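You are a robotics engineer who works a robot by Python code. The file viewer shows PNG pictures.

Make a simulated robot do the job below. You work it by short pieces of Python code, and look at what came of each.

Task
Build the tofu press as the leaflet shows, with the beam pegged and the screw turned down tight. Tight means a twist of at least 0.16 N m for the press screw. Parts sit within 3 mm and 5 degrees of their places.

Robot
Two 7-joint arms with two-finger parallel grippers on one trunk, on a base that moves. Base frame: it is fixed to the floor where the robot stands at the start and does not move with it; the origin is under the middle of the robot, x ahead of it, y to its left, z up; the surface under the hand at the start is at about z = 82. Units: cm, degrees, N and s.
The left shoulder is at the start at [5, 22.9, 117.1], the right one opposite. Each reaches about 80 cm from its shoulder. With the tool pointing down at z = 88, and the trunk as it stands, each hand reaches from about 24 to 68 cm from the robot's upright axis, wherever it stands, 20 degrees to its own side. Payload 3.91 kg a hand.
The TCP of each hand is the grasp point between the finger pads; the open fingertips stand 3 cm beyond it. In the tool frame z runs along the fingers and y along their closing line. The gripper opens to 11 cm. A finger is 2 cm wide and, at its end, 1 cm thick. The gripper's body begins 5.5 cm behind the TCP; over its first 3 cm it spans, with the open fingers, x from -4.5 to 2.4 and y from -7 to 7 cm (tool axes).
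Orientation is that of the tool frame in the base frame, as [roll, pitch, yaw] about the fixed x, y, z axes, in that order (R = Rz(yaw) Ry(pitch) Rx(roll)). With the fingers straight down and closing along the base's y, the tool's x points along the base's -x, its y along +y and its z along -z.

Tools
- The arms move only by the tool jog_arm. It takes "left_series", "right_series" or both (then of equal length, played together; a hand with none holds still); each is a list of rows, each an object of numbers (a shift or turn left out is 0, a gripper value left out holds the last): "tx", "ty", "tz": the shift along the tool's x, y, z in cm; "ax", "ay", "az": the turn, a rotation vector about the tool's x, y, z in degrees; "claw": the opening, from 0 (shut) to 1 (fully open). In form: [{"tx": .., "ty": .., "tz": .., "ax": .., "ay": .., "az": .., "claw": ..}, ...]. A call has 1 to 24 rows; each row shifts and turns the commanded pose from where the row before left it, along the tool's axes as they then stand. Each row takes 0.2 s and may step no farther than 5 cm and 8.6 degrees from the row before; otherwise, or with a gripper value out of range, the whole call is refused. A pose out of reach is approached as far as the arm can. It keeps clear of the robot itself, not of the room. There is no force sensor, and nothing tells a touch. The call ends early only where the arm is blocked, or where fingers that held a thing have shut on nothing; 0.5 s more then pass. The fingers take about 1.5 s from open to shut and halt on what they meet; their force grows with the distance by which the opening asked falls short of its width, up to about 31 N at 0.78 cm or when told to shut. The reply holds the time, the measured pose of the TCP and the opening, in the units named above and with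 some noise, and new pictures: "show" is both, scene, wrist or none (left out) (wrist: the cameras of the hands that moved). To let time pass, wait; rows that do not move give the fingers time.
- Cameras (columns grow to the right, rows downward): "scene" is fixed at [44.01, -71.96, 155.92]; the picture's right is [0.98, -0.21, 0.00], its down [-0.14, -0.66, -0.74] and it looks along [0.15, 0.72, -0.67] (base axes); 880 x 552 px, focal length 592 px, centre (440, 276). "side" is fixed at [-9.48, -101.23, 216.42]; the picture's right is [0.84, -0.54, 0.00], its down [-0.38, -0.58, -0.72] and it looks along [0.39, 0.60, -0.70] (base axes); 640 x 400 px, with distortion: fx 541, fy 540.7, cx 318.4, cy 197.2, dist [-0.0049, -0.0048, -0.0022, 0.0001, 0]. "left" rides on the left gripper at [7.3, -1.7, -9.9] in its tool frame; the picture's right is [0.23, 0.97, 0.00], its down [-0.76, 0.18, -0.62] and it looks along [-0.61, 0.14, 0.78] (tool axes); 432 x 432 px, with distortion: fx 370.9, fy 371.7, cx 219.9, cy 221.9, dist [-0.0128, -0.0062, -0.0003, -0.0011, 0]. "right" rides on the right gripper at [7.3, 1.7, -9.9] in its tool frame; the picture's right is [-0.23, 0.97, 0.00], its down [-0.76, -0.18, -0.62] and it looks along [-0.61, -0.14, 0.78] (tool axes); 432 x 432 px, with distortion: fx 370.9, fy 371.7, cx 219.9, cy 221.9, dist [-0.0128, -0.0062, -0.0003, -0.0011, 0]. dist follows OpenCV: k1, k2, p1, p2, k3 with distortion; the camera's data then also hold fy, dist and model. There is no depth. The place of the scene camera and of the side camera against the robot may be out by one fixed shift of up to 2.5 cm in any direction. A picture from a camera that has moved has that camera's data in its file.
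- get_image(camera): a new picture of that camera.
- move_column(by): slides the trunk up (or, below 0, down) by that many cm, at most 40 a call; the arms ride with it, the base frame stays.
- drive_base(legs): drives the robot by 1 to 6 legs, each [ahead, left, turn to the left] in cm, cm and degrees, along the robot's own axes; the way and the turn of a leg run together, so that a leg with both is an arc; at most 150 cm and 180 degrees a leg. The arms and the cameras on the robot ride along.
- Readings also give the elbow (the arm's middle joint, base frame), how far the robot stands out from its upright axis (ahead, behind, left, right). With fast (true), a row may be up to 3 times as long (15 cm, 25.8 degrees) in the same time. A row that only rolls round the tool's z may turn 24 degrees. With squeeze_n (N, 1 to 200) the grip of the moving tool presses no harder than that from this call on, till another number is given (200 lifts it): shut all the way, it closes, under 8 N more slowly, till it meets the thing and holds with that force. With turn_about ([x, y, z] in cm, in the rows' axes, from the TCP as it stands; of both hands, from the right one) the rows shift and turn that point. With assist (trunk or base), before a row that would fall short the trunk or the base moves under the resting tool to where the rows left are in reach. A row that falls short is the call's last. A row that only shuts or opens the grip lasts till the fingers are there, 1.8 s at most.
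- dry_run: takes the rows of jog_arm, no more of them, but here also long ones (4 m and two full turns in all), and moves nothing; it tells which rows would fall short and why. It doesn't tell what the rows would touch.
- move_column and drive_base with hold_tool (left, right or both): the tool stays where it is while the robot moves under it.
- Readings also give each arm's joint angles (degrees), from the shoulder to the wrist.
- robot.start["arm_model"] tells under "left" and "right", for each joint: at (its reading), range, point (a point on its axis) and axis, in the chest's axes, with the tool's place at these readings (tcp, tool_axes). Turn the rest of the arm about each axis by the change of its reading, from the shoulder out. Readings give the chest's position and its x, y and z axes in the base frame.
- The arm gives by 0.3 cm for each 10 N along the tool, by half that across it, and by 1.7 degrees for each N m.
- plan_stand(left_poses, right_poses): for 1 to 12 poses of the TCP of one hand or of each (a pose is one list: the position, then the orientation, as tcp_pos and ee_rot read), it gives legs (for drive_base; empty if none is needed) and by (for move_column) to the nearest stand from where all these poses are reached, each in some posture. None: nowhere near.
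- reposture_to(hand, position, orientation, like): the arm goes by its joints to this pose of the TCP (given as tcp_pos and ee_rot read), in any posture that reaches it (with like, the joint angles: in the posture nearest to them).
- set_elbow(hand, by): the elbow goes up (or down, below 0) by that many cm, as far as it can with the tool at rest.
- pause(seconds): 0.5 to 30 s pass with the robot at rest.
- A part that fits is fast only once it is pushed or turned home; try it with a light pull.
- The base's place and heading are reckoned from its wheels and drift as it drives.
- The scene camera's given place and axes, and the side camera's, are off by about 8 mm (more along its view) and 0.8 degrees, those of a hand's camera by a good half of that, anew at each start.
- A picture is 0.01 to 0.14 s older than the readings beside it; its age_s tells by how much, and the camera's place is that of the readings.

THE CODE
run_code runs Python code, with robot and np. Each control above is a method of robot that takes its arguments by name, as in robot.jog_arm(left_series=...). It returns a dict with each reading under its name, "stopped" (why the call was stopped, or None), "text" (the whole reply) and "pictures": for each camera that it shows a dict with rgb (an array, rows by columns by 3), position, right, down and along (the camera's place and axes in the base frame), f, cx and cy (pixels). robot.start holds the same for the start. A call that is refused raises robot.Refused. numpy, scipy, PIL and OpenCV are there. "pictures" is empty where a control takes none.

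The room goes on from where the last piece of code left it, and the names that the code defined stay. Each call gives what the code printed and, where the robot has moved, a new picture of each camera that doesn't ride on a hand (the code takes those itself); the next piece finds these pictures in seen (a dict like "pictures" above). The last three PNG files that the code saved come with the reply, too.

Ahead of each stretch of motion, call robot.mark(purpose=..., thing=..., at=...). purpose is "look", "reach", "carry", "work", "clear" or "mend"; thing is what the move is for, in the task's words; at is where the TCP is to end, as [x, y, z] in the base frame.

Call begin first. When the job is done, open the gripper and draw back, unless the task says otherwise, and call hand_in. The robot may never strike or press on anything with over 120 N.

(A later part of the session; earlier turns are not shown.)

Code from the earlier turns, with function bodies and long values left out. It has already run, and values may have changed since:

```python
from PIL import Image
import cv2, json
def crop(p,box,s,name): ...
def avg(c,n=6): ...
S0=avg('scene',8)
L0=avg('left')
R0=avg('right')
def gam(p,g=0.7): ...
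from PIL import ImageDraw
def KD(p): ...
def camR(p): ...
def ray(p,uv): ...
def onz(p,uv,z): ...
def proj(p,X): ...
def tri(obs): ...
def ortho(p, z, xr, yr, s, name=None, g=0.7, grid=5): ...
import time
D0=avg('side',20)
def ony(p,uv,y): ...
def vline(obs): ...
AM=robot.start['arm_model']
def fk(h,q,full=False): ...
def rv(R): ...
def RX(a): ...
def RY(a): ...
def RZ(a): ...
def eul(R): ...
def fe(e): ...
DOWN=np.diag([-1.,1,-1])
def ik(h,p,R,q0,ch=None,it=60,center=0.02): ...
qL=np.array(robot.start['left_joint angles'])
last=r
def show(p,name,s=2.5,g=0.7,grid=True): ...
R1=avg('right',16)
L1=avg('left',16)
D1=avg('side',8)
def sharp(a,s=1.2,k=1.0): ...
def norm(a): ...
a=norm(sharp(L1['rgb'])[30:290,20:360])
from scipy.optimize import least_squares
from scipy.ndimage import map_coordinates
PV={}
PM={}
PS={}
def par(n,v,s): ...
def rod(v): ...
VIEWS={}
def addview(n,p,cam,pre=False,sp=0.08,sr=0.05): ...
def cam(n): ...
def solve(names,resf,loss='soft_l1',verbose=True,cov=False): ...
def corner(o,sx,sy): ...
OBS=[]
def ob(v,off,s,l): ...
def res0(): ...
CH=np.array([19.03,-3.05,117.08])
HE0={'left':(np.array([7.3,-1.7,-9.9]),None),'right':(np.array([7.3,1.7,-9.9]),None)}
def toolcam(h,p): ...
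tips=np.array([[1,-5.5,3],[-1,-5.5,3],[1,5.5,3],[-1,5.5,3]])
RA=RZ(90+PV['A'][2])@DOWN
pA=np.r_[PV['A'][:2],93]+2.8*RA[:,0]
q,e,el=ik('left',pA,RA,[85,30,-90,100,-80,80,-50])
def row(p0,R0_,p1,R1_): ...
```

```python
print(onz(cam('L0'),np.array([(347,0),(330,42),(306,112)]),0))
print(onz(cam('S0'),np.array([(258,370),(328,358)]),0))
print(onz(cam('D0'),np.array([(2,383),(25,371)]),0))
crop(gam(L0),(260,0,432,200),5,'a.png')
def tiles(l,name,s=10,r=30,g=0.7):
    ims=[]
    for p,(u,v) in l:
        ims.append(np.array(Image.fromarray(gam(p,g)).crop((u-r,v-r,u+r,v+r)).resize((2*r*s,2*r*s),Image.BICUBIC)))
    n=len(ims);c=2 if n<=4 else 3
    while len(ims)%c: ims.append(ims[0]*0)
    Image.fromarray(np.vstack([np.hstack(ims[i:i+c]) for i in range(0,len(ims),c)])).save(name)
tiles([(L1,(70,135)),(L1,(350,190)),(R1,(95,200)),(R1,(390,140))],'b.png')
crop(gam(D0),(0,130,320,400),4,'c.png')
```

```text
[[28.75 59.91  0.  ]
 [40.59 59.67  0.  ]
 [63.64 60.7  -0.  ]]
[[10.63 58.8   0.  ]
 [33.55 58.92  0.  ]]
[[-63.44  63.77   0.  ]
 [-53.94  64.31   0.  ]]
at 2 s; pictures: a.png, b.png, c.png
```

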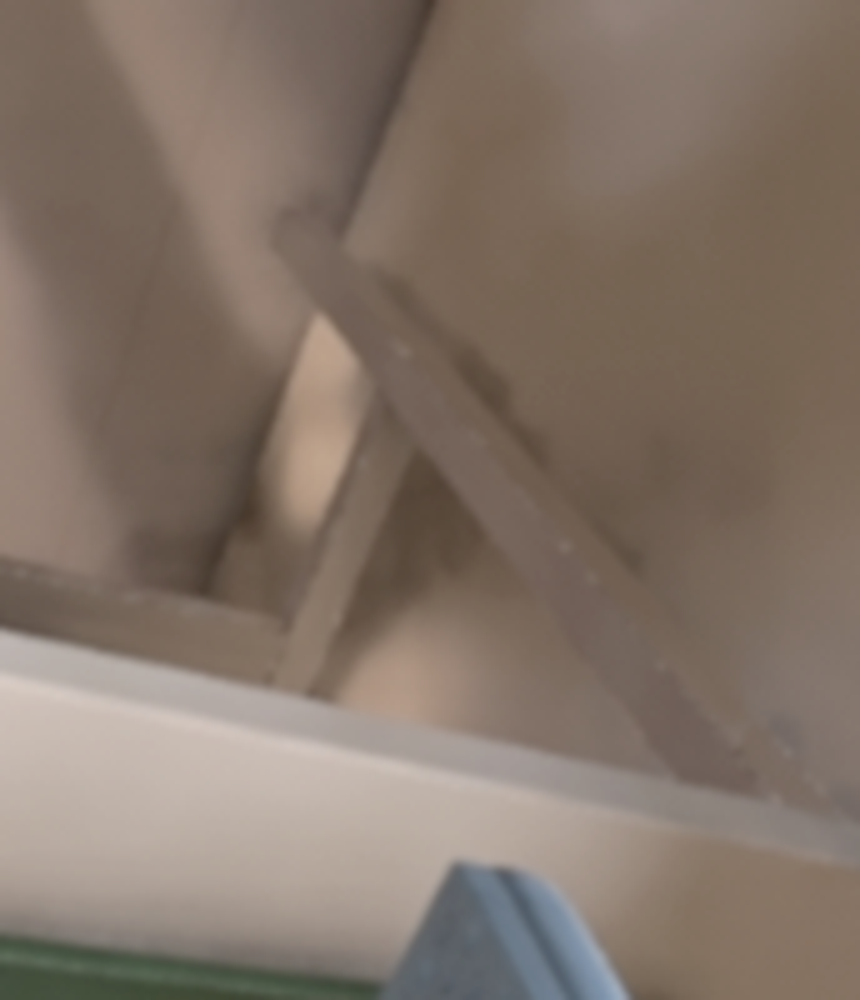

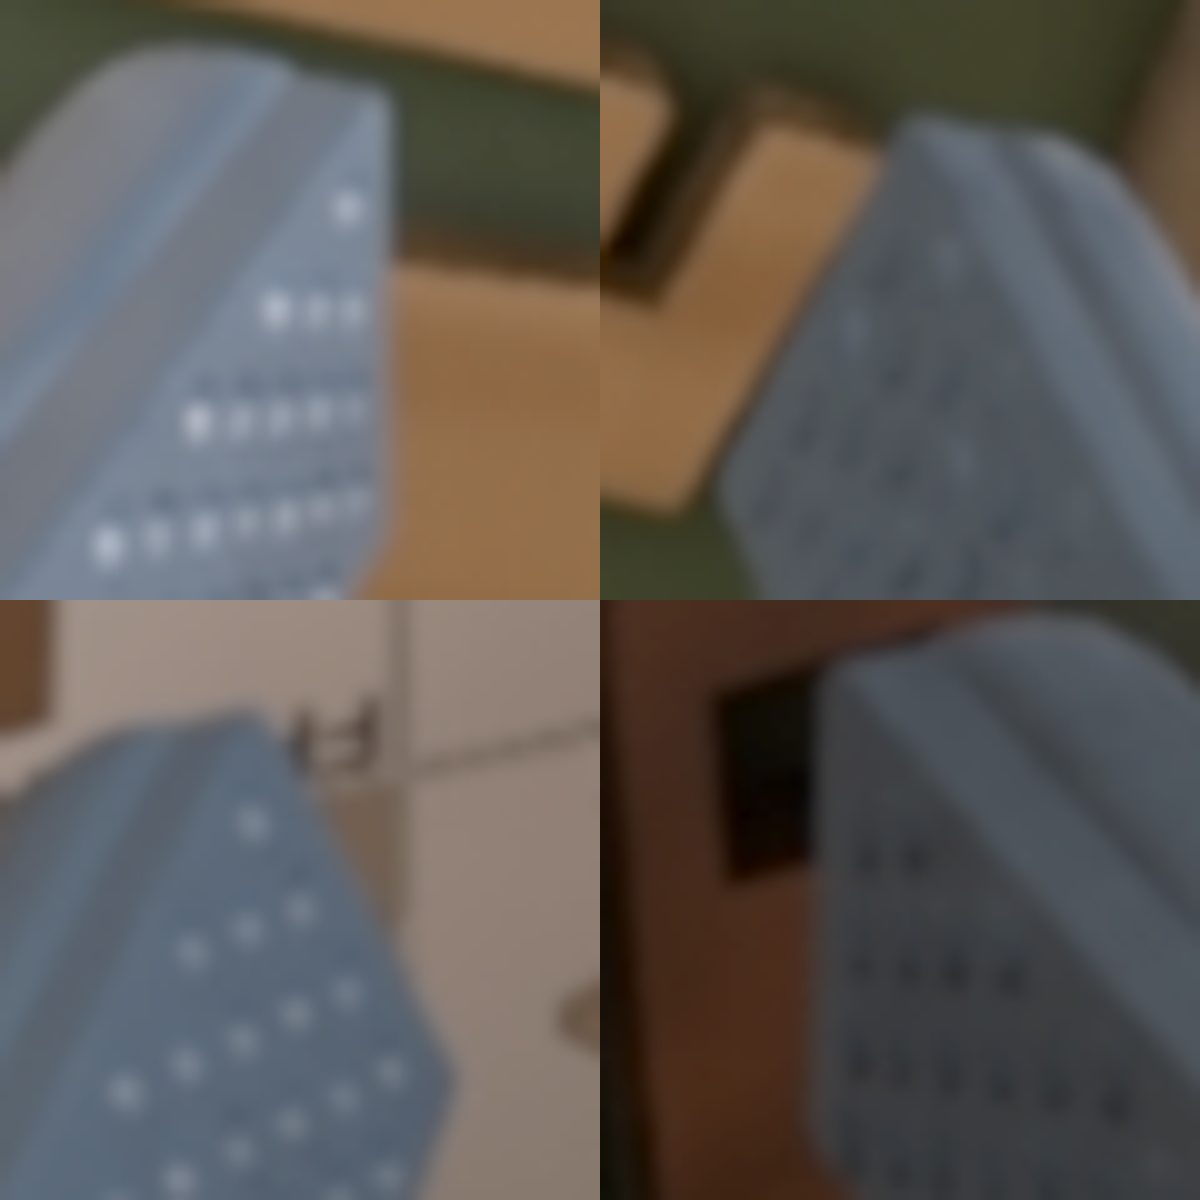

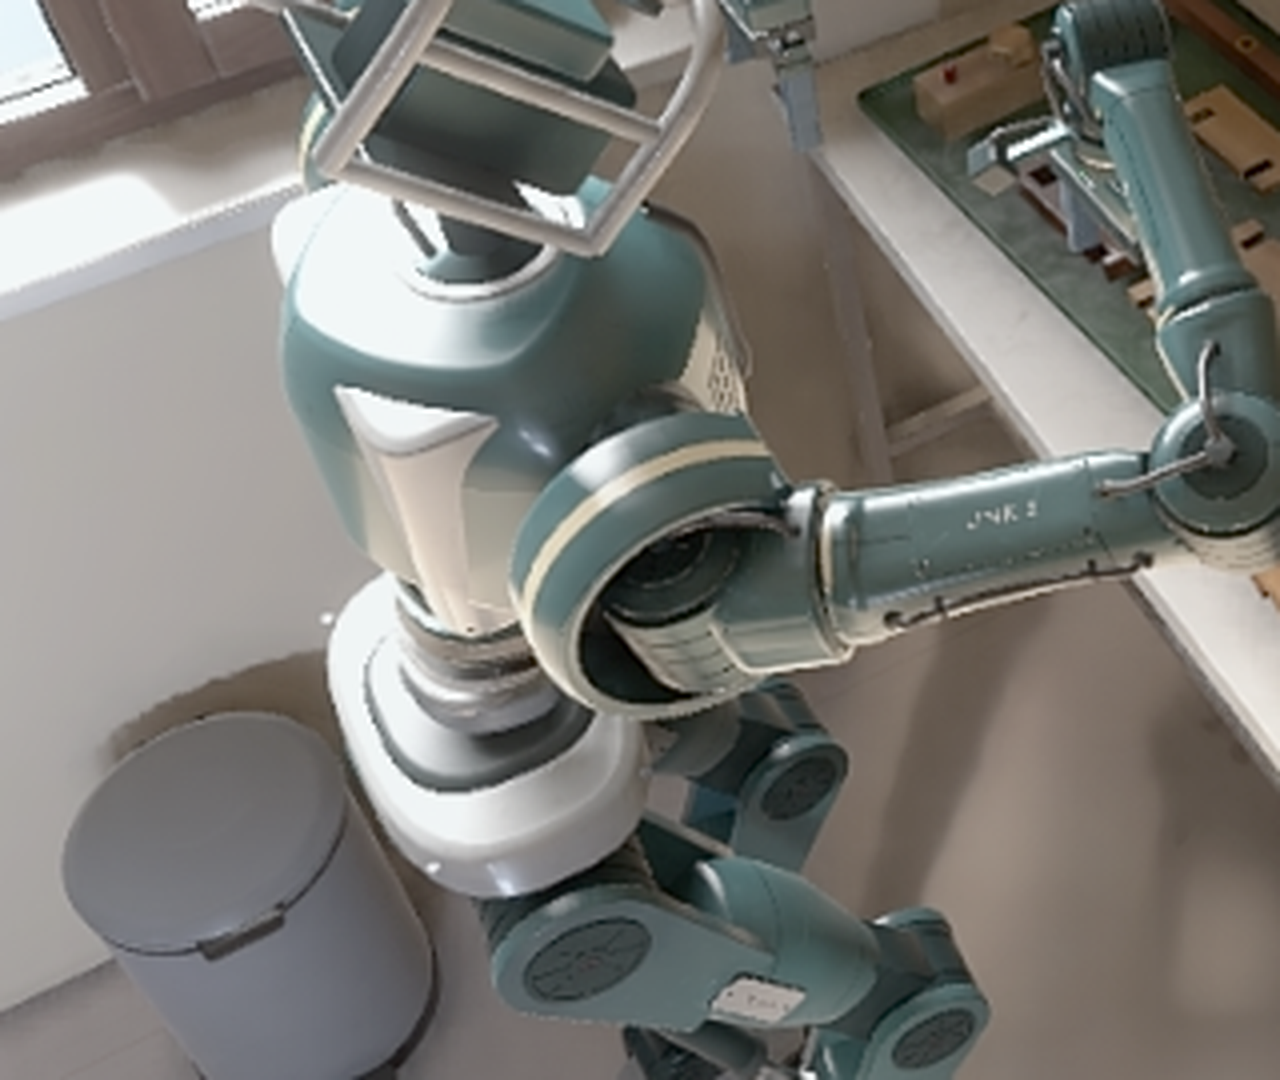

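```python
for h,s in (('left',1),('right',-1)):
    al=np.array([-0.606,0.1421*s,0.7826]);al/=np.linalg.norm(al);ri=np.cross(al,[0,0,1]);ri/=np.linalg.norm(ri)
    HE0[h]=(HE0[h][0],np.array([ri,np.cross(al,ri),al]).T)
par('fing',[0.95,5.5,3.0],[.1,.04,.05])
FOB=[('left',1,-1,(79.2,113.8)),('left',-1,-1,(79.2,159.5)),('left',1,1,(351,171)),('left',-1,1,(331.5,208.2)),('right',1,-1,(90.8,180.3)),('right',-1,-1,(111.2,218)),('right',1,1,(382,116)),('right',-1,1,(381.2,163.5))]
def resF():
    cs={'left':toolcam('left',L1),'right':toolcam('right',R1)}
    return np.concatenate([(proj(cs[h],PV['fing']*[sx,sy,1])-(np.array(uv)-.5))/0.7 for h,sx,sy,uv in FOB])
o=solve(['he_left','he_right','he_scene','drive','v_L0','v_L1','v_R0','v_R1','zt','wl','ws','A','B','C','D','base','bd','fing'],lambda:np.r_[res0(),resF()])
print(resF()*.7)
RA=RZ(90+PV['A'][2])@DOWN
pA=np.r_[PV['A'][:2],93]+2.8*RA[:,0]
robot.mark(purpose='reach',thing='first long wall',at=pA.tolist())
r=robot.reposture_to(hand='left',position=pA.tolist(),orientation=eul(RA).tolist(),like=[86.9,62,-95.4,106,-93.7,82.6,-49])
print(r['text']);last=r
print(pA,eul(RA))
L2=avg('left');show(L2,'a.png')
print(L2['position']-RA@HE0['left'][0], fk('left',r['left_joint angles'])[0]+CH)
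```

```text
he_left [ 0.08  0.14 -0.46 -0.15  0.14  0.29] +- [0.06 0.06 0.11 0.19 0.2  0.12]
he_right [-0.46 -0.23  0.52 -0.03 -0.24  0.34] +- [0.07 0.07 0.11 0.24 0.25 0.13]
he_scene [-0.33  1.12 -0.54 -0.6   0.18  0.38] +- [0.41 0.43 0.57 0.2  0.22 0.22]
drive [ 0.06 -0.2   0.17] +- [0.13 0.15 0.14]
v_L0 [-0.01 -0.04  0.01 -0.01  0.   -0.01] +- [0.07 0.07 0.07 0.05 0.05 0.05]
v_L1 [ 0.    0.03 -0.01  0.02 -0.   -0.  ] +- [0.07 0.07 0.07 0.05 0.05 0.05]
v_R0 [ 0.02  0.02  0.02  0.   -0.    0.01] +- [0.07 0.07 0.07 0.05 0.05 0.05]
v_R1 [-0.01 -0.01 -0.02 -0.    0.   -0.01] +- [0.07 0.07 0.08 0.05 0.05 0.05]
zt [82.44] +- [0.34]
wl [16.99  5.99  1.01  6.    1.2   3.  ] +- [0.1  0.04 0.27 0.5  0.3  0.3 ]
ws [14.06  4.5 ] +- [0.08 0.5 ]
A [63.12 29.66 -3.45] +- [0.17 0.19 0.26]
B [64.88  7.31  4.37] +- [0.17 0.12 0.23]
C [56.26  7.31 -0.22] +- [0.13 0.11 0.22]
D [72.49 25.86  4.68] +- [0.21 0.18 0.32]
base [ 52.05 -26.35  85.04  -7.07] +- [0.14 0.19 0.27 0.21]
bd [15.13 26.07] +- [0.11 0.19]
fing [0.97 5.5  3.  ] +- [0.01 0.04 0.05]
[-0.16  0.3   0.04 -0.24 -0.14  0.19  0.36 -0.24 -0.12 -0.68  0.1   0.03  0.21 -0.   -0.37  0.47]
t: 6.3
left_tcp_pos: [63.04, 26.89, 93.05]
left_ee_rot: [180.0, -0.1, -93.4]
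left_width: 11.03
left_joint angles: [84.2, 62.0, -92.1, 106.0, -94.6, 83.7, -49.2]
left_elbow: [40.05, 46.08, 115.29]
right_tcp_pos: [59.41, -12.92, 113.28]
right_ee_rot: [-179.9, -0.1, 180.0]
right_width: 11.0
right_joint angles: [102.2, 31.2, -76.6, 104.1, -74.5, 106.2, -103.6]
right_elbow: [50.56, -40.71, 123.4]
trunk travel left (down, up): [-39.1, 11.2]
robot x, y, heading: [18.81, -3.47, -0.1]
stands out: [51.0, 29.5, 55.7, 43.6]
chest position: [19.13, -3.04, 116.97]
chest axes: [[1.0, -0.0005, 0.0], [0.0005, 1.0, 0.0], [0.0, 0.0, 1.0]]
[62.96 26.87 93.  ] [-180.      0.    -93.45]
[62.92 26.84 93.  ] [62.99 26.87 92.97]
at 6 s; pictures: scene, side, a.png
```

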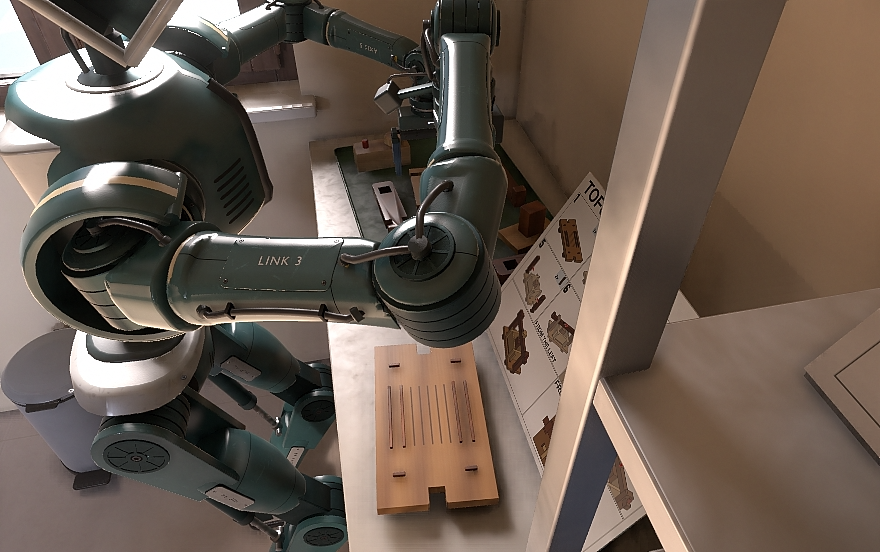

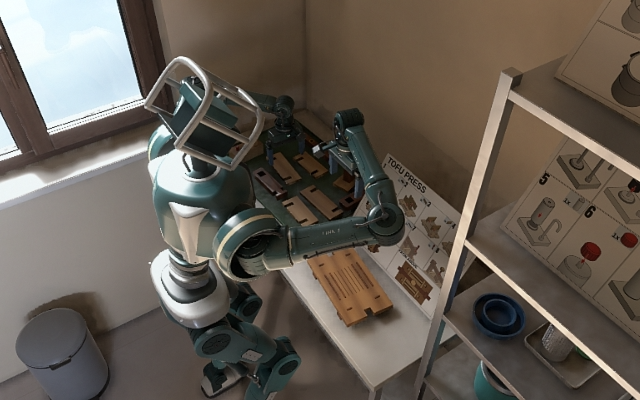

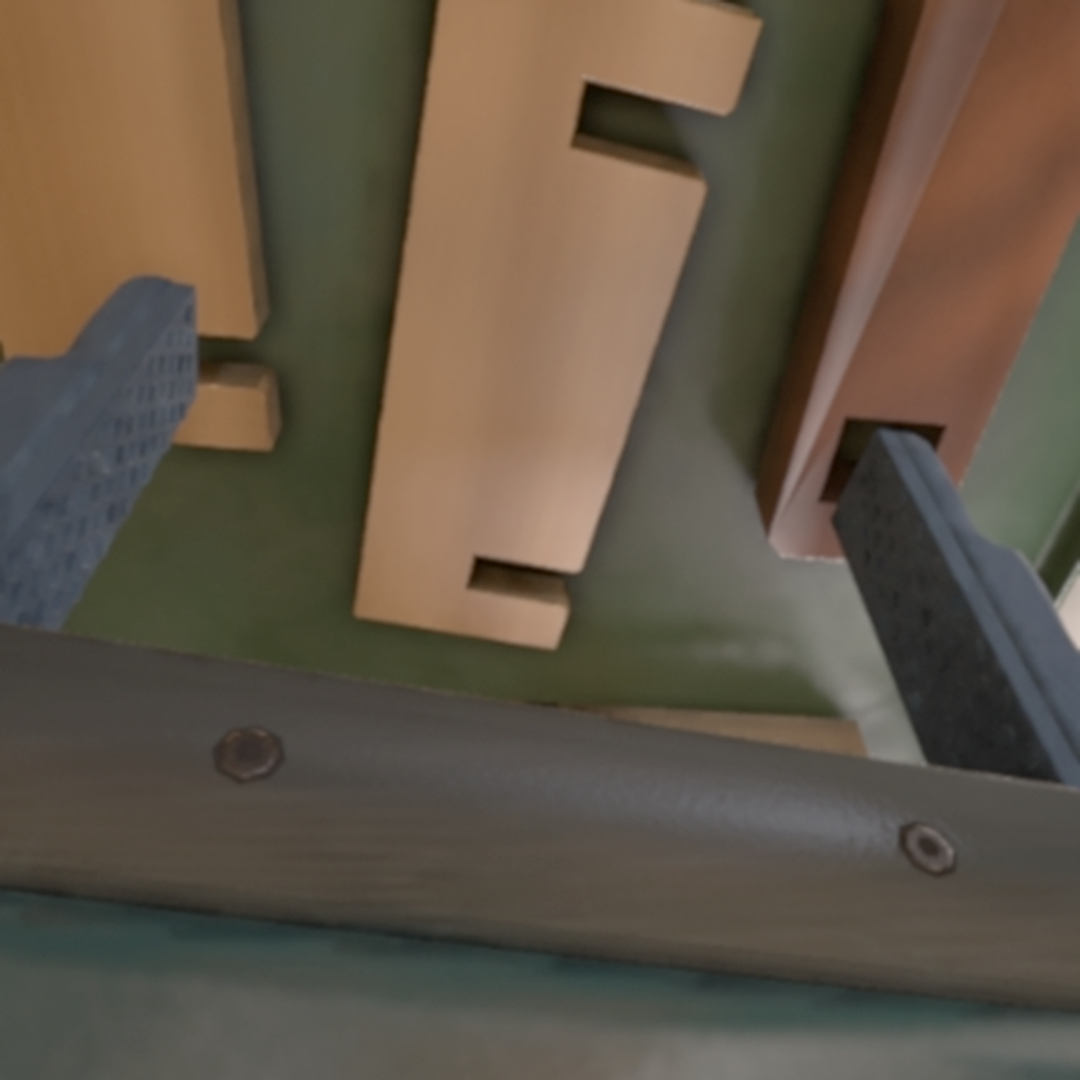

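```python
def prism(loops,z0,z1,R=np.eye(3),t=np.zeros(3)): return dict(loops=[np.array(l,float) for l in loops],z0=z0,z1=z1,R=R,t=np.array(t,float))
def box(x0,x1,y0,y1,z0,z1):
    x0,x1=sorted((x0,x1));y0,y1=sorted((y0,y1));return prism([[(x0,y0),(x1,y0),(x1,y1),(x0,y1)]],z0,z1)
def m_wall(L,s):
    _,H,T,_,w,d=PV['wl'];c=PV['cham'][0];h=H/2
    P_=[(-L/2,-h),(L/2,-h),(L/2,h)]
    for x in (s,-s): P_+=[(x+w/2+c,h),(x+w/2,h-c),(x+w/2,h-d),(x-w/2,h-d),(x-w/2,h-c),(x-w/2-c,h)]
    return [prism([P_+[(-L/2,h)]],-T/2,T/2)]
def m_post():
    W,T,nw,nh,fh,H,wc,ww,wh,c=PV['pd']
    r=[(W/2,-nh-fh),(W/2,-nh),(nw/2,-nh),(nw/2,0),(W/2,0),(W/2,H-c),(W/2-c,H)]
    return [prism([r+[(-x,y) for x,y in r[::-1]],[(-ww/2,wc-wh/2),(-ww/2,wc+wh/2),(ww/2,wc+wh/2),(ww/2,wc-wh/2)]],-T/2,T/2)]
def m_base():
    W,L=PV['bd'];T,nw,nd=PV['bn'];rc,ro,rw,rh,rl,sy,sl=PV['br']
    r=[(nw/2,-L/2+nd),(nw/2,-L/2),(W/2,-L/2),(W/2,L/2),(nw/2,L/2),(nw/2,L/2-nd)]
    o=[prism([r+[(-x,y) for x,y in r[::-1]]],-T,0)]
    for a in(-1,1):
        for b in(-1,1):
            o.append(box(a*rc+b*ro-rw/2,a*rc+b*ro+rw/2,-rl/2,rl/2,0,rh));o.append(box(a*rc-sl/2,a*rc+sl/2,b*sy-rw/2,b*sy+rw/2,0,rh))
    return o
MOD={'long':lambda:m_wall(PV['wl'][0],PV['wl'][3]),'short':lambda:m_wall(*PV['ws']),'post':m_post,'base':m_base}
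par('cham',0.2,.1);par('pd',[4.4,2.2,2.0,1.7,1.0,13,10.2,2.3,2.3,.6],.4)
par('bn',[1.5,2.2,2.2],.3);par('br',[4.5,.85,.4,.4,9.8,8.9,1.6],[.2,.15,.1,.1,.4,.3,.2])
par('P1',[54.6,20.3,4],[2,2,4]);par('P2',[81.5,2.5,3],[2,2,4])
def edges(prs,R,t,normals=False):
    E=[];N=[]
    for pr in prs:
        RR=R@pr['R'];tt=R@pr['t']+t
        for l in pr['loops']:
            n=len(l);a=np.c_[l,np.full(n,pr['z0'])]@RR.T+tt;b=np.c_[l,np.full(n,pr['z1'])]@RR.T+tt
            nx=np.r_[1:n,0]
            E.append(np.concatenate([np.stack([a,a[nx]],1),np.stack([b,b[nx]],1),np.stack([a,b],1)]))
            if normals:
                d=l[nx]-l;s=np.c_[d[:,1],-d[:,0],np.zeros(n)];s=s/np.linalg.norm(s,axis=1,keepdims=True)@RR.T;z=np.tile(RR[:,2],(n,1))
                N.append(np.concatenate([np.stack([s,-z],1),np.stack([s,z],1),np.stack([s,np.roll(s,1,0)],1)]))
    return (np.concatenate(E),np.concatenate(N)) if normals else np.concatenate(E)
def inpoly(P_,loops):
    ins=np.zeros(len(P_),bool)
    for l in loops:
        for (x0,y0),(x1,y1) in zip(l,np.roll(l,-1,0)):
            if y0!=y1: ins^=((y0>P_[:,1])!=(y1>P_[:,1]))&(P_[:,0]<(x1-x0)*(P_[:,1]-y0)/(y1-y0)+x0)
    return ins
def occluded(o,X,solids,eps=0.12):
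    occ=np.zeros(len(X),bool)
    for prs,R,t in solids:
        for pr in prs:
            RR=R@pr['R'];tt=R@pr['t']+t;a=(o-tt)@RR;d=(X-o)@RR;lim=1-eps/np.linalg.norm(d,axis=1)
            with np.errstate(all='ignore'):
                for z in(pr['z0'],pr['z1']):
                    s=(z-a[2])/d[:,2];occ|=(s>0)&(s<lim)&inpoly(a[:2]+s[:,None]*d[:,:2],pr['loops'])
                for l in pr['loops']:
                    for p0,p1 in zip(l,np.roll(l,-1,0)):
                        e=p1-p0;den=d[:,0]*e[1]-d[:,1]*e[0];w=p0-a[:2]
                        s=(w[0]*e[1]-w[1]*e[0])/den;u=(w[0]*d[:,1]-w[1]*d[:,0])/den;z=a[2]+s*d[:,2]
                        occ|=(s>0)&(s<lim)&(u>=0)&(u<=1)&(z>pr['z0'])&(z<pr['z1'])
    return occ
def m_grip(w,m=0.15):
    o=[box(-4.5,2.42+m/2,-7.5,7.5,-9,-5.5+m/2)]
    for s in(-1,1): o+=[box(-1-m,1+m,s*(w/2-m),s*(w/2+1.15+m),0,3+m),box(-1-m,1+m,s*(w/2-m),s*(w/2+1.8+m),-5.5,1.0)]
    return o
def tool(n):
    v=VIEWS[n];d=PV['v_'+n];o,R=HE0[v['cam']];Rt=rod(d[3:])@v['R']@R.T
    return Rt,v['o']+d[:3]-Rt@o
INST={}
def lying(n,mod,a0,th): INST[n]=(mod,lambda v:(rod([0,0,a0+PV[n][2]]),np.r_[PV[n][:2],PV['zt'][0]+th()/2]))
lying('A','long',90,lambda:PV['wl'][2]);lying('B','long',-90,lambda:PV['wl'][2]);lying('C','short',90,lambda:PV['wl'][2]);lying('D','short',90,lambda:PV['wl'][2])
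lying('P1','post',0,lambda:PV['pd'][1]);lying('P2','post',90,lambda:PV['pd'][1])
INST['base']=('base',lambda v:(rod([0,0,PV['base'][3]]),PV['base'][:3]))
def setv(n,insts,w=None,extra=()):
    VIEWS[n]['insts']=list(insts);VIEWS[n]['w']=w;VIEWS[n]['extra']=list(extra)
def samples(n,step=3):
    v=VIEWS[n];c=cam(n);o=c['position'];sol=[(MOD[INST[i][0]](),*INST[i][1](n)) for i in v['insts']]
    occs=sol+v['extra']+([(m_grip(v['w']),*tool(n))] if v['w'] is not None else [])
    out=[]
    for k,(prs,R,t) in enumerate(sol):
        E,N=edges(prs,R,t,True);U=proj(c,E)
        f=np.einsum('ijk,ik->ij',N,o-E.mean(1))>0
        smooth=np.einsum('ik,ik->i',N[:,0],N[:,1])>0.85
        ok=np.where(smooth,f[:,0]!=f[:,1],f.any(1))&(((E-o)@c['along']).min(1)>1)
        for j in np.where(ok)[0]:
            Lp=min(np.linalg.norm(U[j,1]-U[j,0]),900);m=max(1,int(Lp/step))
            for s in (np.arange(m)+.5)/m: out.append((k,j,s,*(E[j,0]*(1-s)+E[j,1]*s),*(E[j,1]-E[j,0]),min(s,1-s)*Lp))
    a=np.array(out);X=a[:,3:6];uv=proj(c,X);d=proj(c,X+1e-3*a[:,6:9])-uv;d/=np.linalg.norm(d,axis=1,keepdims=True)+1e-12
    H,W=v['p']['rgb'].shape[:2]
    ok=(uv[:,0]>2)&(uv[:,1]>2)&(uv[:,0]<W-3)&(uv[:,1]<H-3)
    ok[ok]=~occluded(o,X[ok],occs)
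    return a[ok],uv[ok],d[ok]
def measure(n,rng=3.,thr=3.,sep=3.0,only=None):
    v=VIEWS[n];a,uv,d=samples(n,2.5);nr=np.c_[-d[:,1],d[:,0]]
    df=uv[None]-uv[:,None];dn=np.einsum('ijk,ik->ij',df,nr);dt=np.einsum('ijk,ik->ij',df,d)
    eid=a[:,0]*10000+a[:,1]
    near=(abs(dt)<1.6)&(eid[None]!=eid[:,None])&(abs(d@d.T)>.8)
    gap=np.where(near,abs(dn),99).min(1)
    ok=(gap>sep)&(a[:,9]>2)
    if only is not None: ok&=np.isin(a[:,0],[v['insts'].index(i) for i in only if i in v['insts']])
    a,uv,d,nr,gap=a[ok],uv[ok],d[ok],nr[ok],gap[ok]
    s=np.arange(-rng-1,rng+1.01,.25);img=v['p']['rgb'].astype(float);prof=0
    for k in(-1,0,1):
        Q=uv[:,None]+s[None,:,None]*nr[:,None]+k*d[:,None]
        prof=prof+np.stack([map_coordinates(img[...,ch],[Q[...,1],Q[...,0]],order=3,mode='nearest') for ch in range(3)],-1)/3
    g=np.linalg.norm(prof[:,6:]-prof[:,:-6],axis=2)/1.5;sg=s[3:-3]
    pk=(g[:,1:-1]>=g[:,2:])&(g[:,1:-1]>g[:,:-2])&(abs(sg[None,1:-1])<np.maximum(gap[:,None]*.5,1))
    sc=np.where(pk,g[:,1:-1]*np.exp(-.5*(sg[1:-1]/rng)**2),0);j=sc.argmax(1)+1;i=np.arange(len(j))
    ok=sc.max(1)>thr
    off=sg[j]+.25*.5*(g[i,j-1]-g[i,j+1])/(g[i,j-1]-2*g[i,j]+g[i,j+1]-1e-9)
    v['m']=dict(k=a[ok,0].astype(int),j=a[ok,1].astype(int),s=a[ok,2],uv=(uv+off[:,None]*nr)[ok],n=nr[ok],w=np.clip(g[i,j][ok]/12,.3,1))
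def resE(views,sig=0.5):
    out=[];mc={}
    for n in views:
        v=VIEWS[n];m=v['m'];X=np.zeros((len(m['k']),3))
        for k,i in enumerate(v['insts']):
            q=m['k']==k
            if not q.any(): continue
            md=INST[i][0]
            if md not in mc: mc[md]=edges(MOD[md](),np.eye(3),np.zeros(3))
            R,t=INST[i][1](n);E=mc[md][m['j'][q]];s=m['s'][q][:,None];X[q]=(E[:,0]*(1-s)+E[:,1]*s)@R.T+t
        out.append(((proj(cam(n),X)-m['uv'])*m['n']).sum(1)*m['w']/sig)
    return np.concatenate(out)
def overlay(n,name,bx=None,s=2.5,g=.7,meas=False):
    v=VIEWS[n];H,W=v['p']['rgb'].shape[:2];bx=bx or (0,0,W,H)
    im=Image.fromarray(gam(v['p'],g)).crop(bx);im=im.resize((int(im.width*s),int(im.height*s)),Image.BICUBIC);d=ImageDraw.Draw(im)
    a,uv,_=samples(n,max(1,6/s))
    for u,w in (uv+.5-bx[:2])*s: d.rectangle([u-.5,w-.5,u+.5,w+.5],fill=(0,255,255))
    if meas:
        for u,w in (v['m']['uv']+.5-bx[:2])*s: d.rectangle([u-1,w-1,u+1,w+1],fill=(255,0,0))
    im.save(name)
addview('L2',L2,'left')
allp=['A','B','C','D','P1','P2','base']
leaf=([prism([[(63.9,82),(64.3,82),(80.5,107),(80,107)]],4.6,48,R=np.array([[1,0,0],[0,0,-1],[0,1,0.]]))],np.eye(3),np.zeros(3))
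for n in['L0','L1','L2','R0','R1']: setv(n,allp,11)
setv('S0',['A','B','C','D','P1','base'])
overlay('L2','a.png');overlay('L1','b.png');overlay('S0','c.png',(360,325,520,530),5)
```

```text
at 6 s; pictures: a.png, b.png, c.png
```

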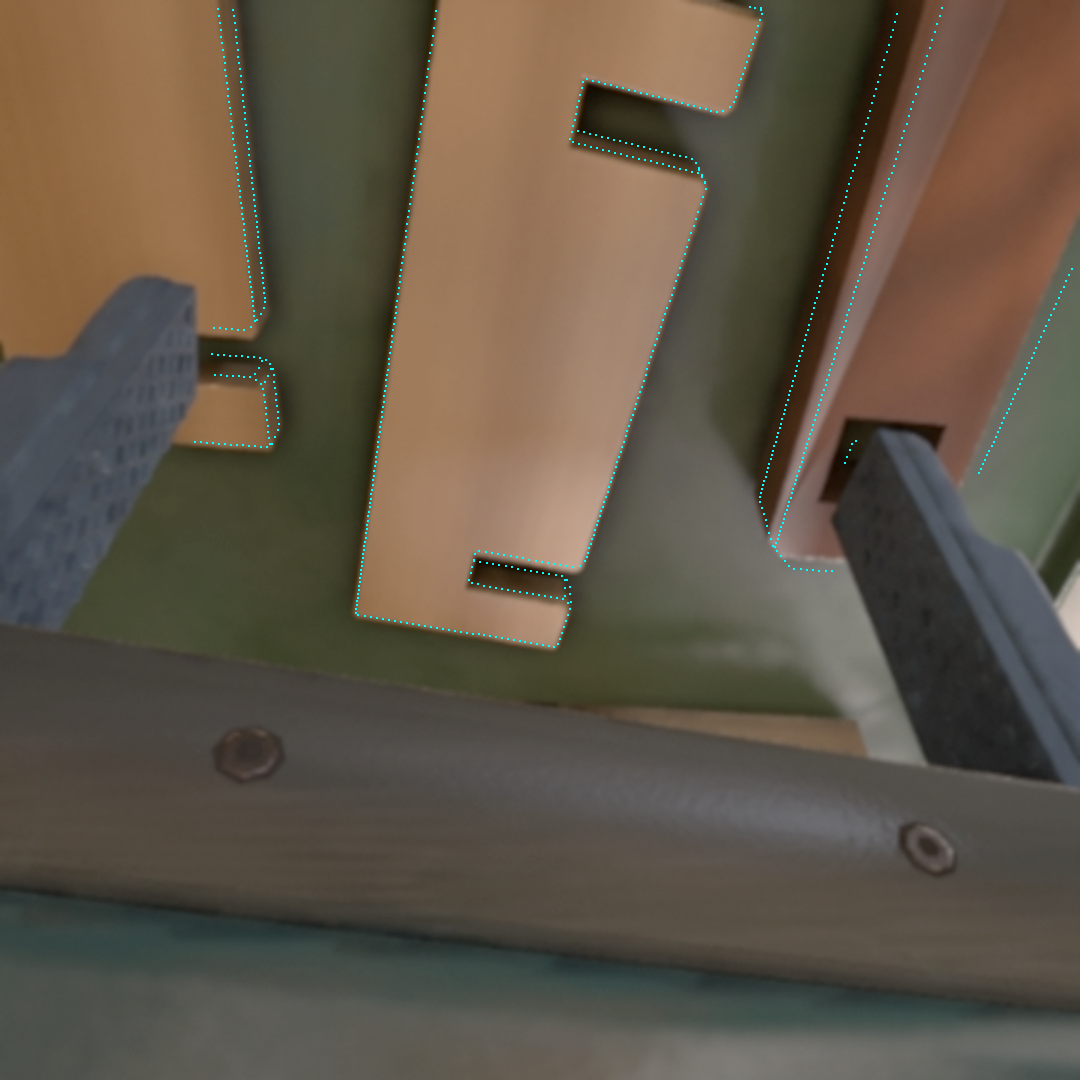

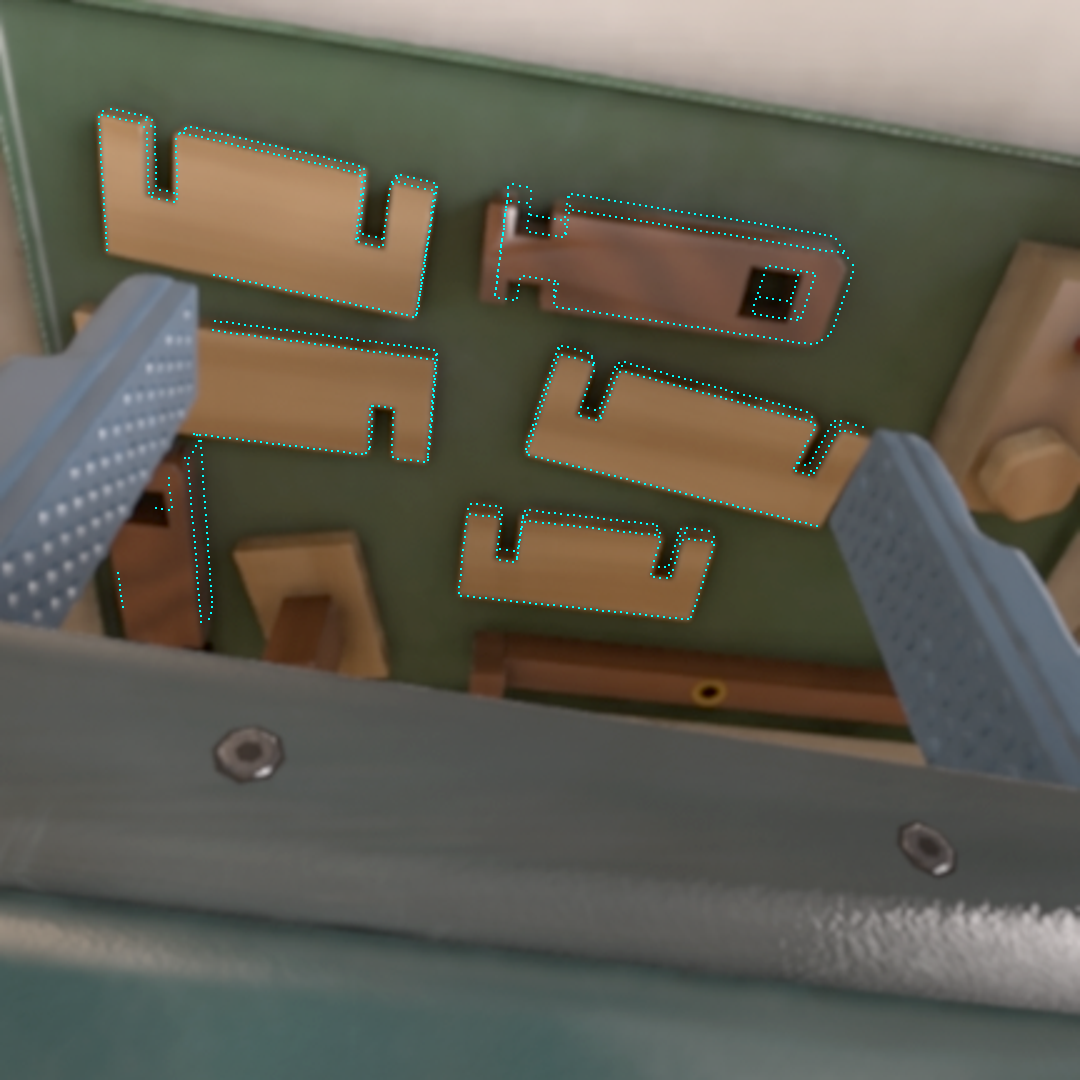

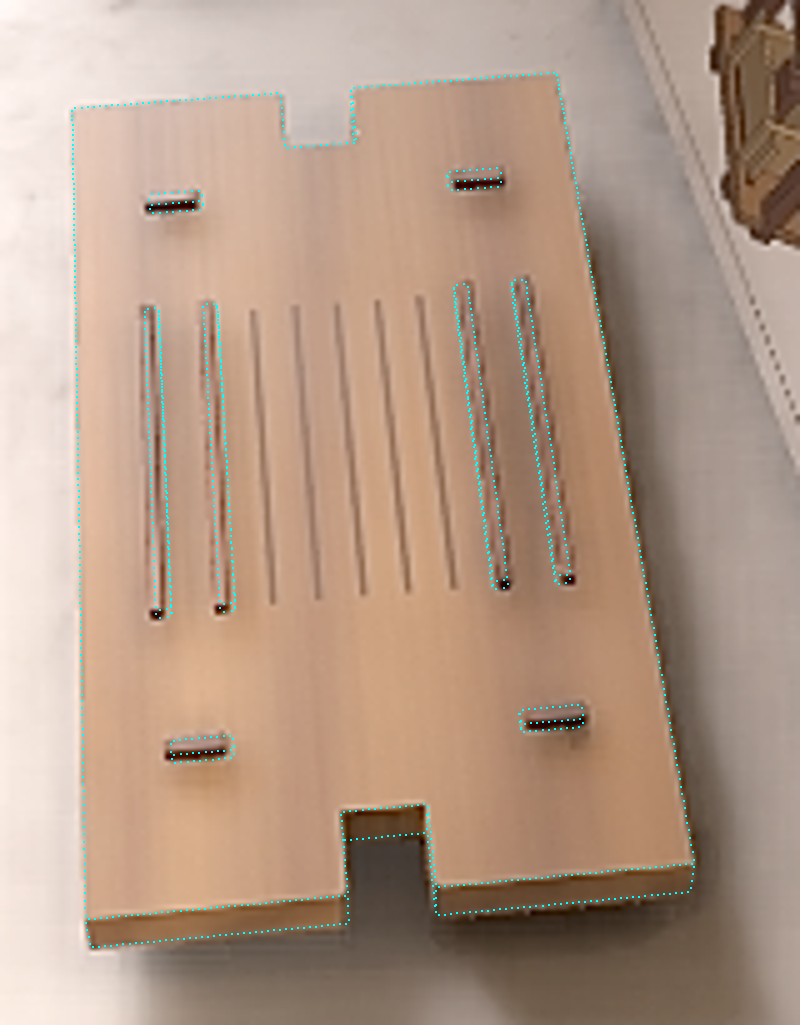

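```python
par('pd',[4.4,2.2,2.0,1.65,1.1,13.3,10.2,2.3,2.3,.6],.3);par('P1',[54.9,19.6,5],[2,2,4]);par('P2',[83.7,2.8,3.5],[2,2,4])
PV['br'][0]=4.6;PV['ws'][1]=4.6;PV['wl'][3]=6.1
def fit(views,names,rngs=(4,2.5,2),extra=None,only=None,sig=1.0,verbose=True,sep=3.0):
    for i,rg in enumerate(rngs):
        for n in views: measure(n,rg,only=only,sep=2.0 if VIEWS[n]['cam']=='scene' else sep)
        solve(names,(lambda:resE(views,sig)) if extra is None else (lambda:np.r_[resE(views,sig),extra()]),loss='cauchy',verbose=verbose and i==len(rngs)-1)
    if verbose: print({n:(len(VIEWS[n]['m']['k']),round(float(np.median(abs(resE([n],1))))*1.48,2)) for n in views})
t0=time.time()
V0=['S0','L0','L1','L2','R0','R1']
N0=['he_left','he_right','he_scene','drive','fing','zt','wl','ws','cham','A','B','C','D','P1','P2','pd','base','bd','bn','br']
fit(V0,N0+['v_'+n for n in V0[1:]],extra=resF)
print(time.time()-t0)
overlay('L2','a.png');overlay('R1','b.png');overlay('R0','c.png')
```

```text
he_left [ 0.01  0.12 -0.37 -0.19  0.36  0.31] +- [0.04 0.04 0.1  0.09 0.11 0.09]
he_right [-0.48 -0.17  0.6   0.28 -0.19  0.48] +- [0.04 0.05 0.09 0.16 0.15 0.1 ]
he_scene [-0.1   0.66 -0.63 -0.75  0.03  0.36] +- [0.27 0.22 0.34 0.11 0.14 0.13]
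drive [0.11 0.01 0.05] +- [0.1  0.11 0.07]
fing [0.97 5.47 3.  ] +- [0.01 0.03 0.05]
zt [82.39] +- [0.13]
wl [16.99  5.99  1.12  6.16  1.06  2.99] +- [0.06 0.02 0.02 0.02 0.01 0.02]
ws [13.96  4.64] +- [0.05 0.02]
cham [0.24] +- [0.05]
A [63.07 29.83 -3.63] +- [0.07 0.08 0.12]
B [64.83  7.43  4.42] +- [0.08 0.07 0.2 ]
C [56.3   7.56 -0.34] +- [0.06 0.07 0.17]
D [72.38 26.09  4.62] +- [0.08 0.08 0.16]
P1 [54.9  19.87  4.45] +- [0.06 0.16 0.13]
P2 [83.75  2.94  4.38] +- [0.18 0.1  0.34]
pd [ 4.35  2.17  2.01  1.6   1.18 13.25 10.23  2.38  2.37  0.51] +- [0.02 0.03 0.07 0.15 0.06 0.14 0.14 0.03 0.05 0.06]
base [ 52.1  -26.    84.83  -6.98] +- [0.09 0.13 0.14 0.11]
bd [15.31 26.26] +- [0.06 0.1 ]
bn [1.56 2.58 2.25] +- [0.04 0.07 0.04]
br [4.75 0.86 0.27 0.45 9.8  8.92 1.6 ] +- [0.03 0.01 0.05 0.07 0.4  0.05 0.2 ]
v_L0 [-0.04 -0.06 -0.04 -0.01  0.02 -0.02] +- [0.07 0.07 0.07 0.05 0.05 0.05]
v_L1 [ 0.01  0.1  -0.09  0.03  0.    0.07] +- [0.06 0.06 0.06 0.05 0.05 0.04]
v_L2 [-0.03  0.03  0.1   0.02  0.   -0.04] +- [0.07 0.07 0.06 0.05 0.05 0.05]
v_R0 [ 0.06  0.07  0.04  0.05 -0.01  0.01] +- [0.07 0.07 0.07 0.05 0.05 0.05]
v_R1 [ 0.03 -0.12 -0.01 -0.04  0.   -0.02] +- [0.07 0.07 0.07 0.05 0.05 0.05]
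{'S0': (645, 0.39), 'L0': (342, 0.21), 'L1': (751, 0.2), 'L2': (629, 0.24), 'R0': (440, 0.38), 'R1': (291, 0.17)}
19.97933030128479
at 6 s; pictures: a.png, b.png, c.png
```

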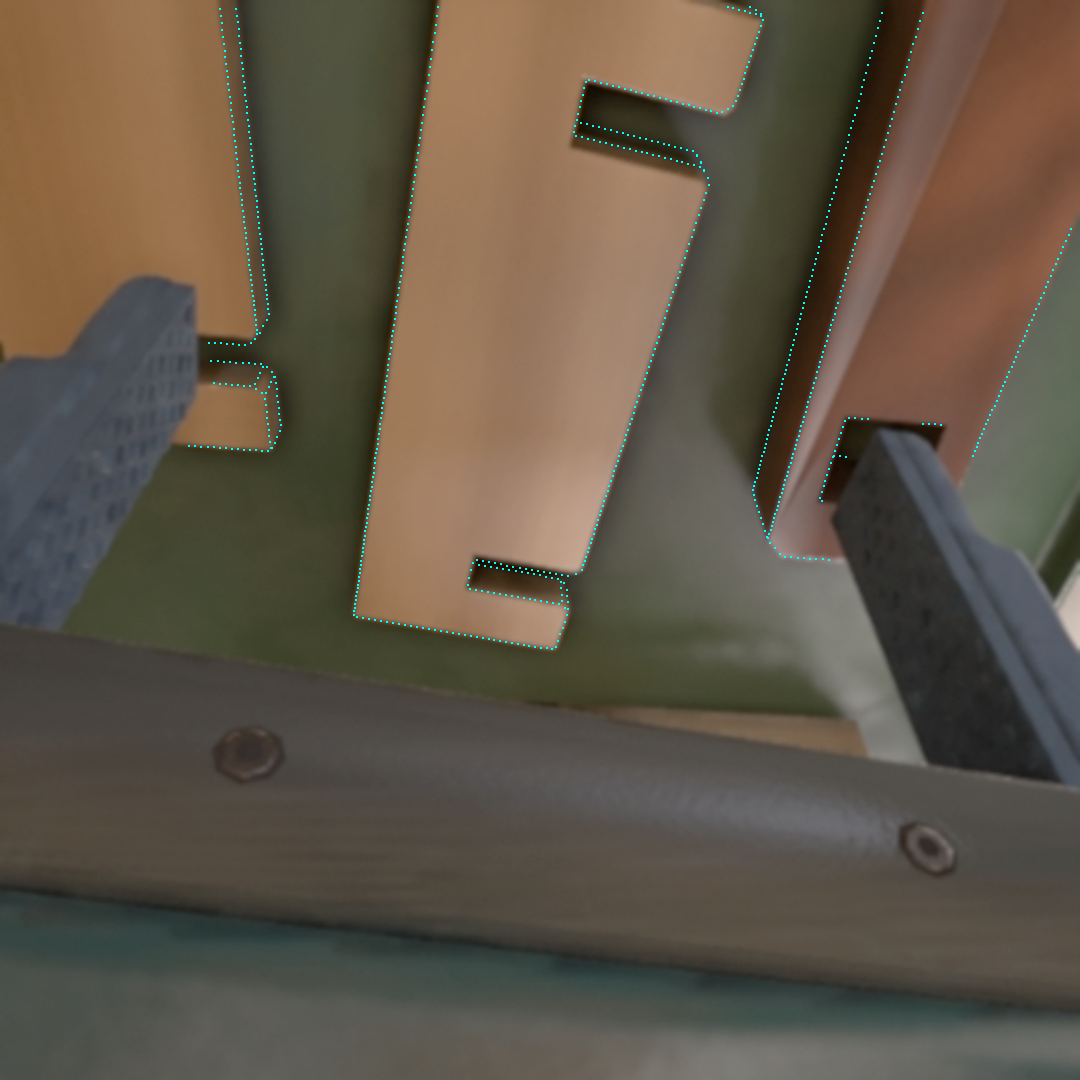

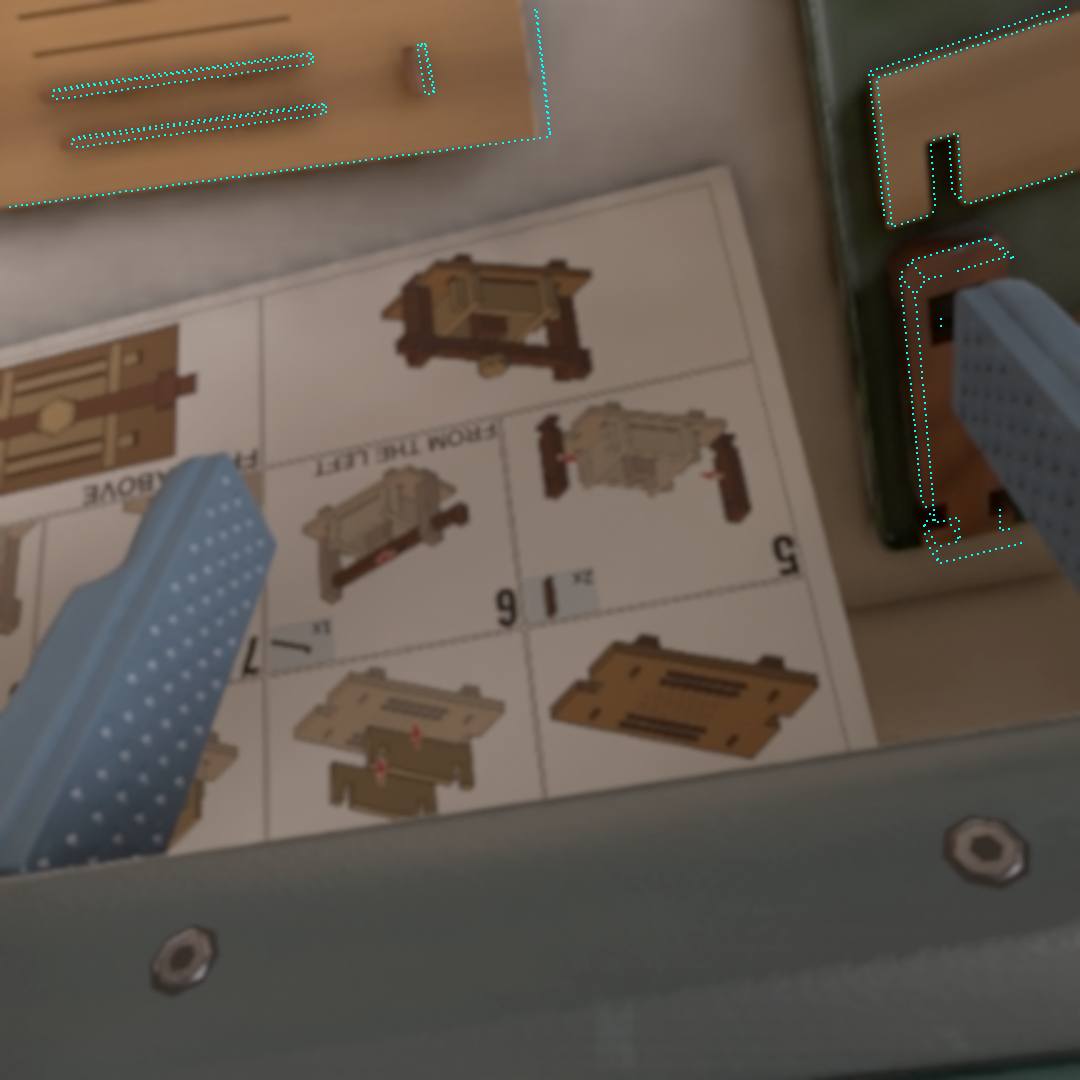

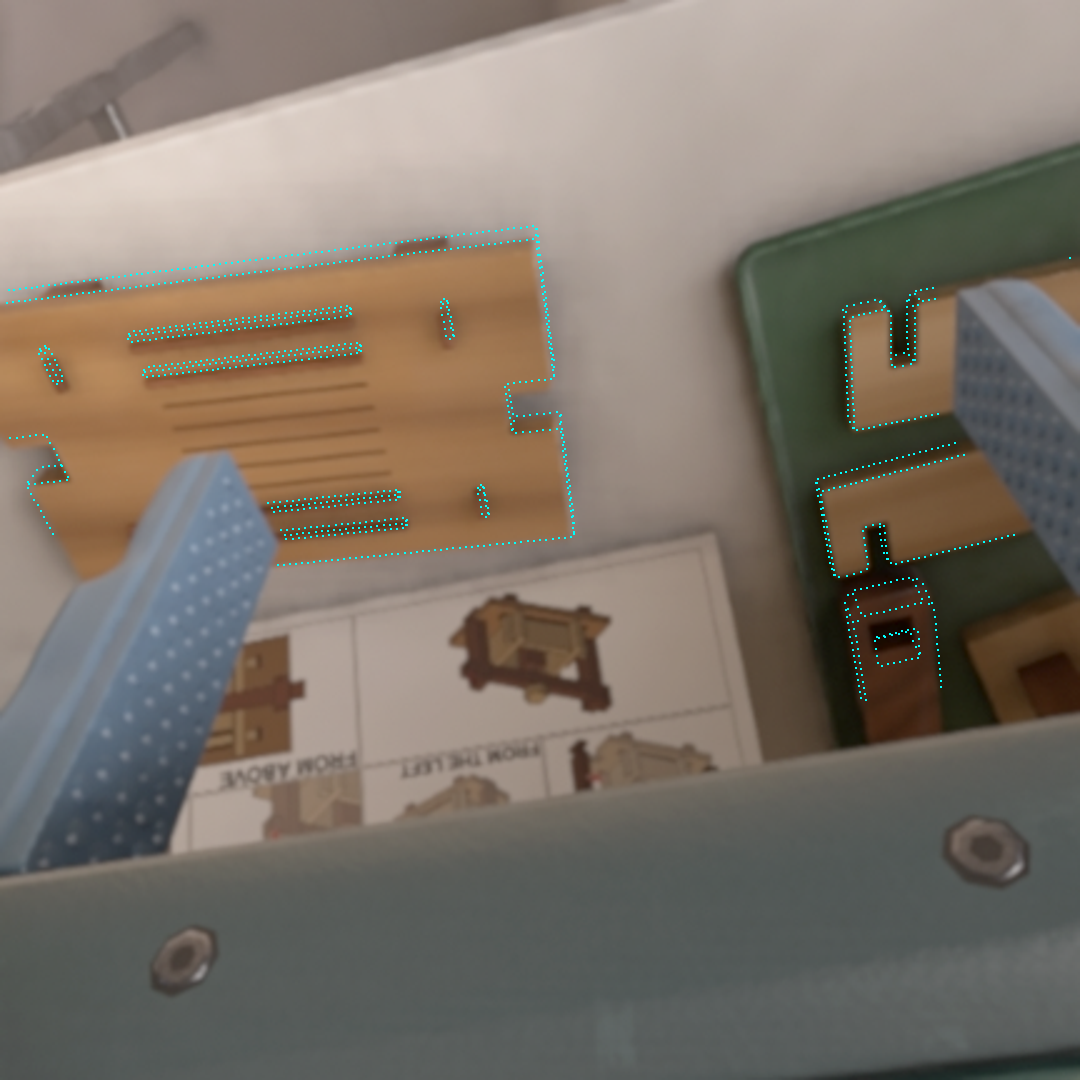

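```python
import inspect
_samples0=samples
TOP=[False]
def samples(n,step=3):
    a,uv,d=_samples0(n,step)
    if TOP[0]:
        v=VIEWS[n];ok=np.zeros(len(a),bool)
        for k,i in enumerate(v['insts']):
            E,N=edges(MOD[INST[i][0]](),*INST[i][1](n),True);q=a[:,0]==k
            ok[q]=(N[:,:,2].max(1)>.9)[a[q,1].astype(int)]
        a,uv,d=a[ok],uv[ok],d[ok]
    return a,uv,d
solve(['he_left','he_right','he_scene','drive','v_L0','v_L1','v_R0','v_R1','zt','wl','ws','A','B','C','D','base','bd','fing'],lambda:np.r_[res0(),resF()],verbose=False)
par('wl',[17,6,1.0,6.1,1.2,3.0],[.2,.1,.05,.1,.1,.1]);par('ws',[14,4.6],[.2,.1]);par('P2',[82.7,2.6,3.5],[2,2,4])
par('bn',[1.5,2.2,2.2],.2);par('br',[4.6,.85,.4,.4,9.8,8.9,1.6],[.1,.1,.1,.1,.4,.2,.2])
TOP[0]=True
fit(V0,N0+['v_'+n for n in V0[1:]],extra=lambda:np.r_[resF(),res0()])
TOP[0]=False
overlay('L2','a.png');overlay('R1','b.png');overlay('R0','c.png')
```

```text
he_left [ 0.05  0.11 -0.5  -0.25  0.23  0.31] +- [0.03 0.04 0.1  0.08 0.1  0.09]
he_right [-0.47 -0.22  0.49  0.02 -0.19  0.39] +- [0.04 0.05 0.09 0.14 0.13 0.09]
he_scene [-0.17  0.77 -0.85 -0.74  0.11  0.31] +- [0.25 0.2  0.3  0.1  0.13 0.12]
drive [ 0.06 -0.14  0.12] +- [0.1  0.11 0.07]
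fing [0.98 5.51 3.  ] +- [0.01 0.03 0.05]
zt [82.51] +- [0.13]
wl [17.03  6.01  1.01  6.1   1.2   3.  ] +- [0.04 0.02 0.05 0.02 0.02 0.02]
ws [14.06  4.61] +- [0.04 0.02]
cham [0.23] +- [0.07]
A [63.13 29.73 -3.65] +- [0.07 0.07 0.12]
B [64.89  7.38  4.46] +- [0.07 0.07 0.15]
C [56.32  7.38 -0.32] +- [0.06 0.06 0.16]
D [72.49 25.94  4.64] +- [0.08 0.08 0.17]
P1 [54.92 19.72  4.4 ] +- [0.06 0.08 0.13]
P2 [82.85  2.54  4.32] +- [0.12 0.09 0.26]
pd [ 4.38  2.04  2.05  1.59  1.16 13.31 10.27  2.39  2.36  0.48] +- [0.02 0.05 0.07 0.08 0.06 0.07 0.06 0.03 0.04 0.08]
base [ 52.09 -26.32  85.03  -6.94] +- [0.09 0.11 0.13 0.11]
bd [15.29 26.1 ] +- [0.05 0.08]
bn [1.5  2.11 2.17] +- [0.2  0.07 0.05]
br [ 4.71  0.86  0.38  0.28 10.19  8.79  1.62] +- [0.02 0.01 0.01 0.03 0.14 0.04 0.12]
v_L0 [-0.06 -0.04 -0.01  0.01  0.02 -0.03] +- [0.07 0.07 0.07 0.05 0.05 0.05]
v_L1 [-0.01  0.06 -0.06 -0.01 -0.02  0.03] +- [0.06 0.06 0.06 0.05 0.05 0.04]
v_L2 [ 0.02 -0.03  0.05 -0.01  0.02 -0.01] +- [0.07 0.06 0.06 0.05 0.05 0.04]
v_R0 [0.06 0.02 0.03 0.01 0.01 0.02] +- [0.07 0.07 0.06 0.05 0.05 0.05]
v_R1 [-0.    0.   -0.01 -0.   -0.01 -0.02] +- [0.06 0.07 0.06 0.05 0.05 0.05]
{'S0': (679, 0.37), 'L0': (247, 0.29), 'L1': (631, 0.18), 'L2': (518, 0.18), 'R0': (470, 0.34), 'R1': (441, 0.19)}
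at 6 s; pictures: a.png, b.png, c.png
```

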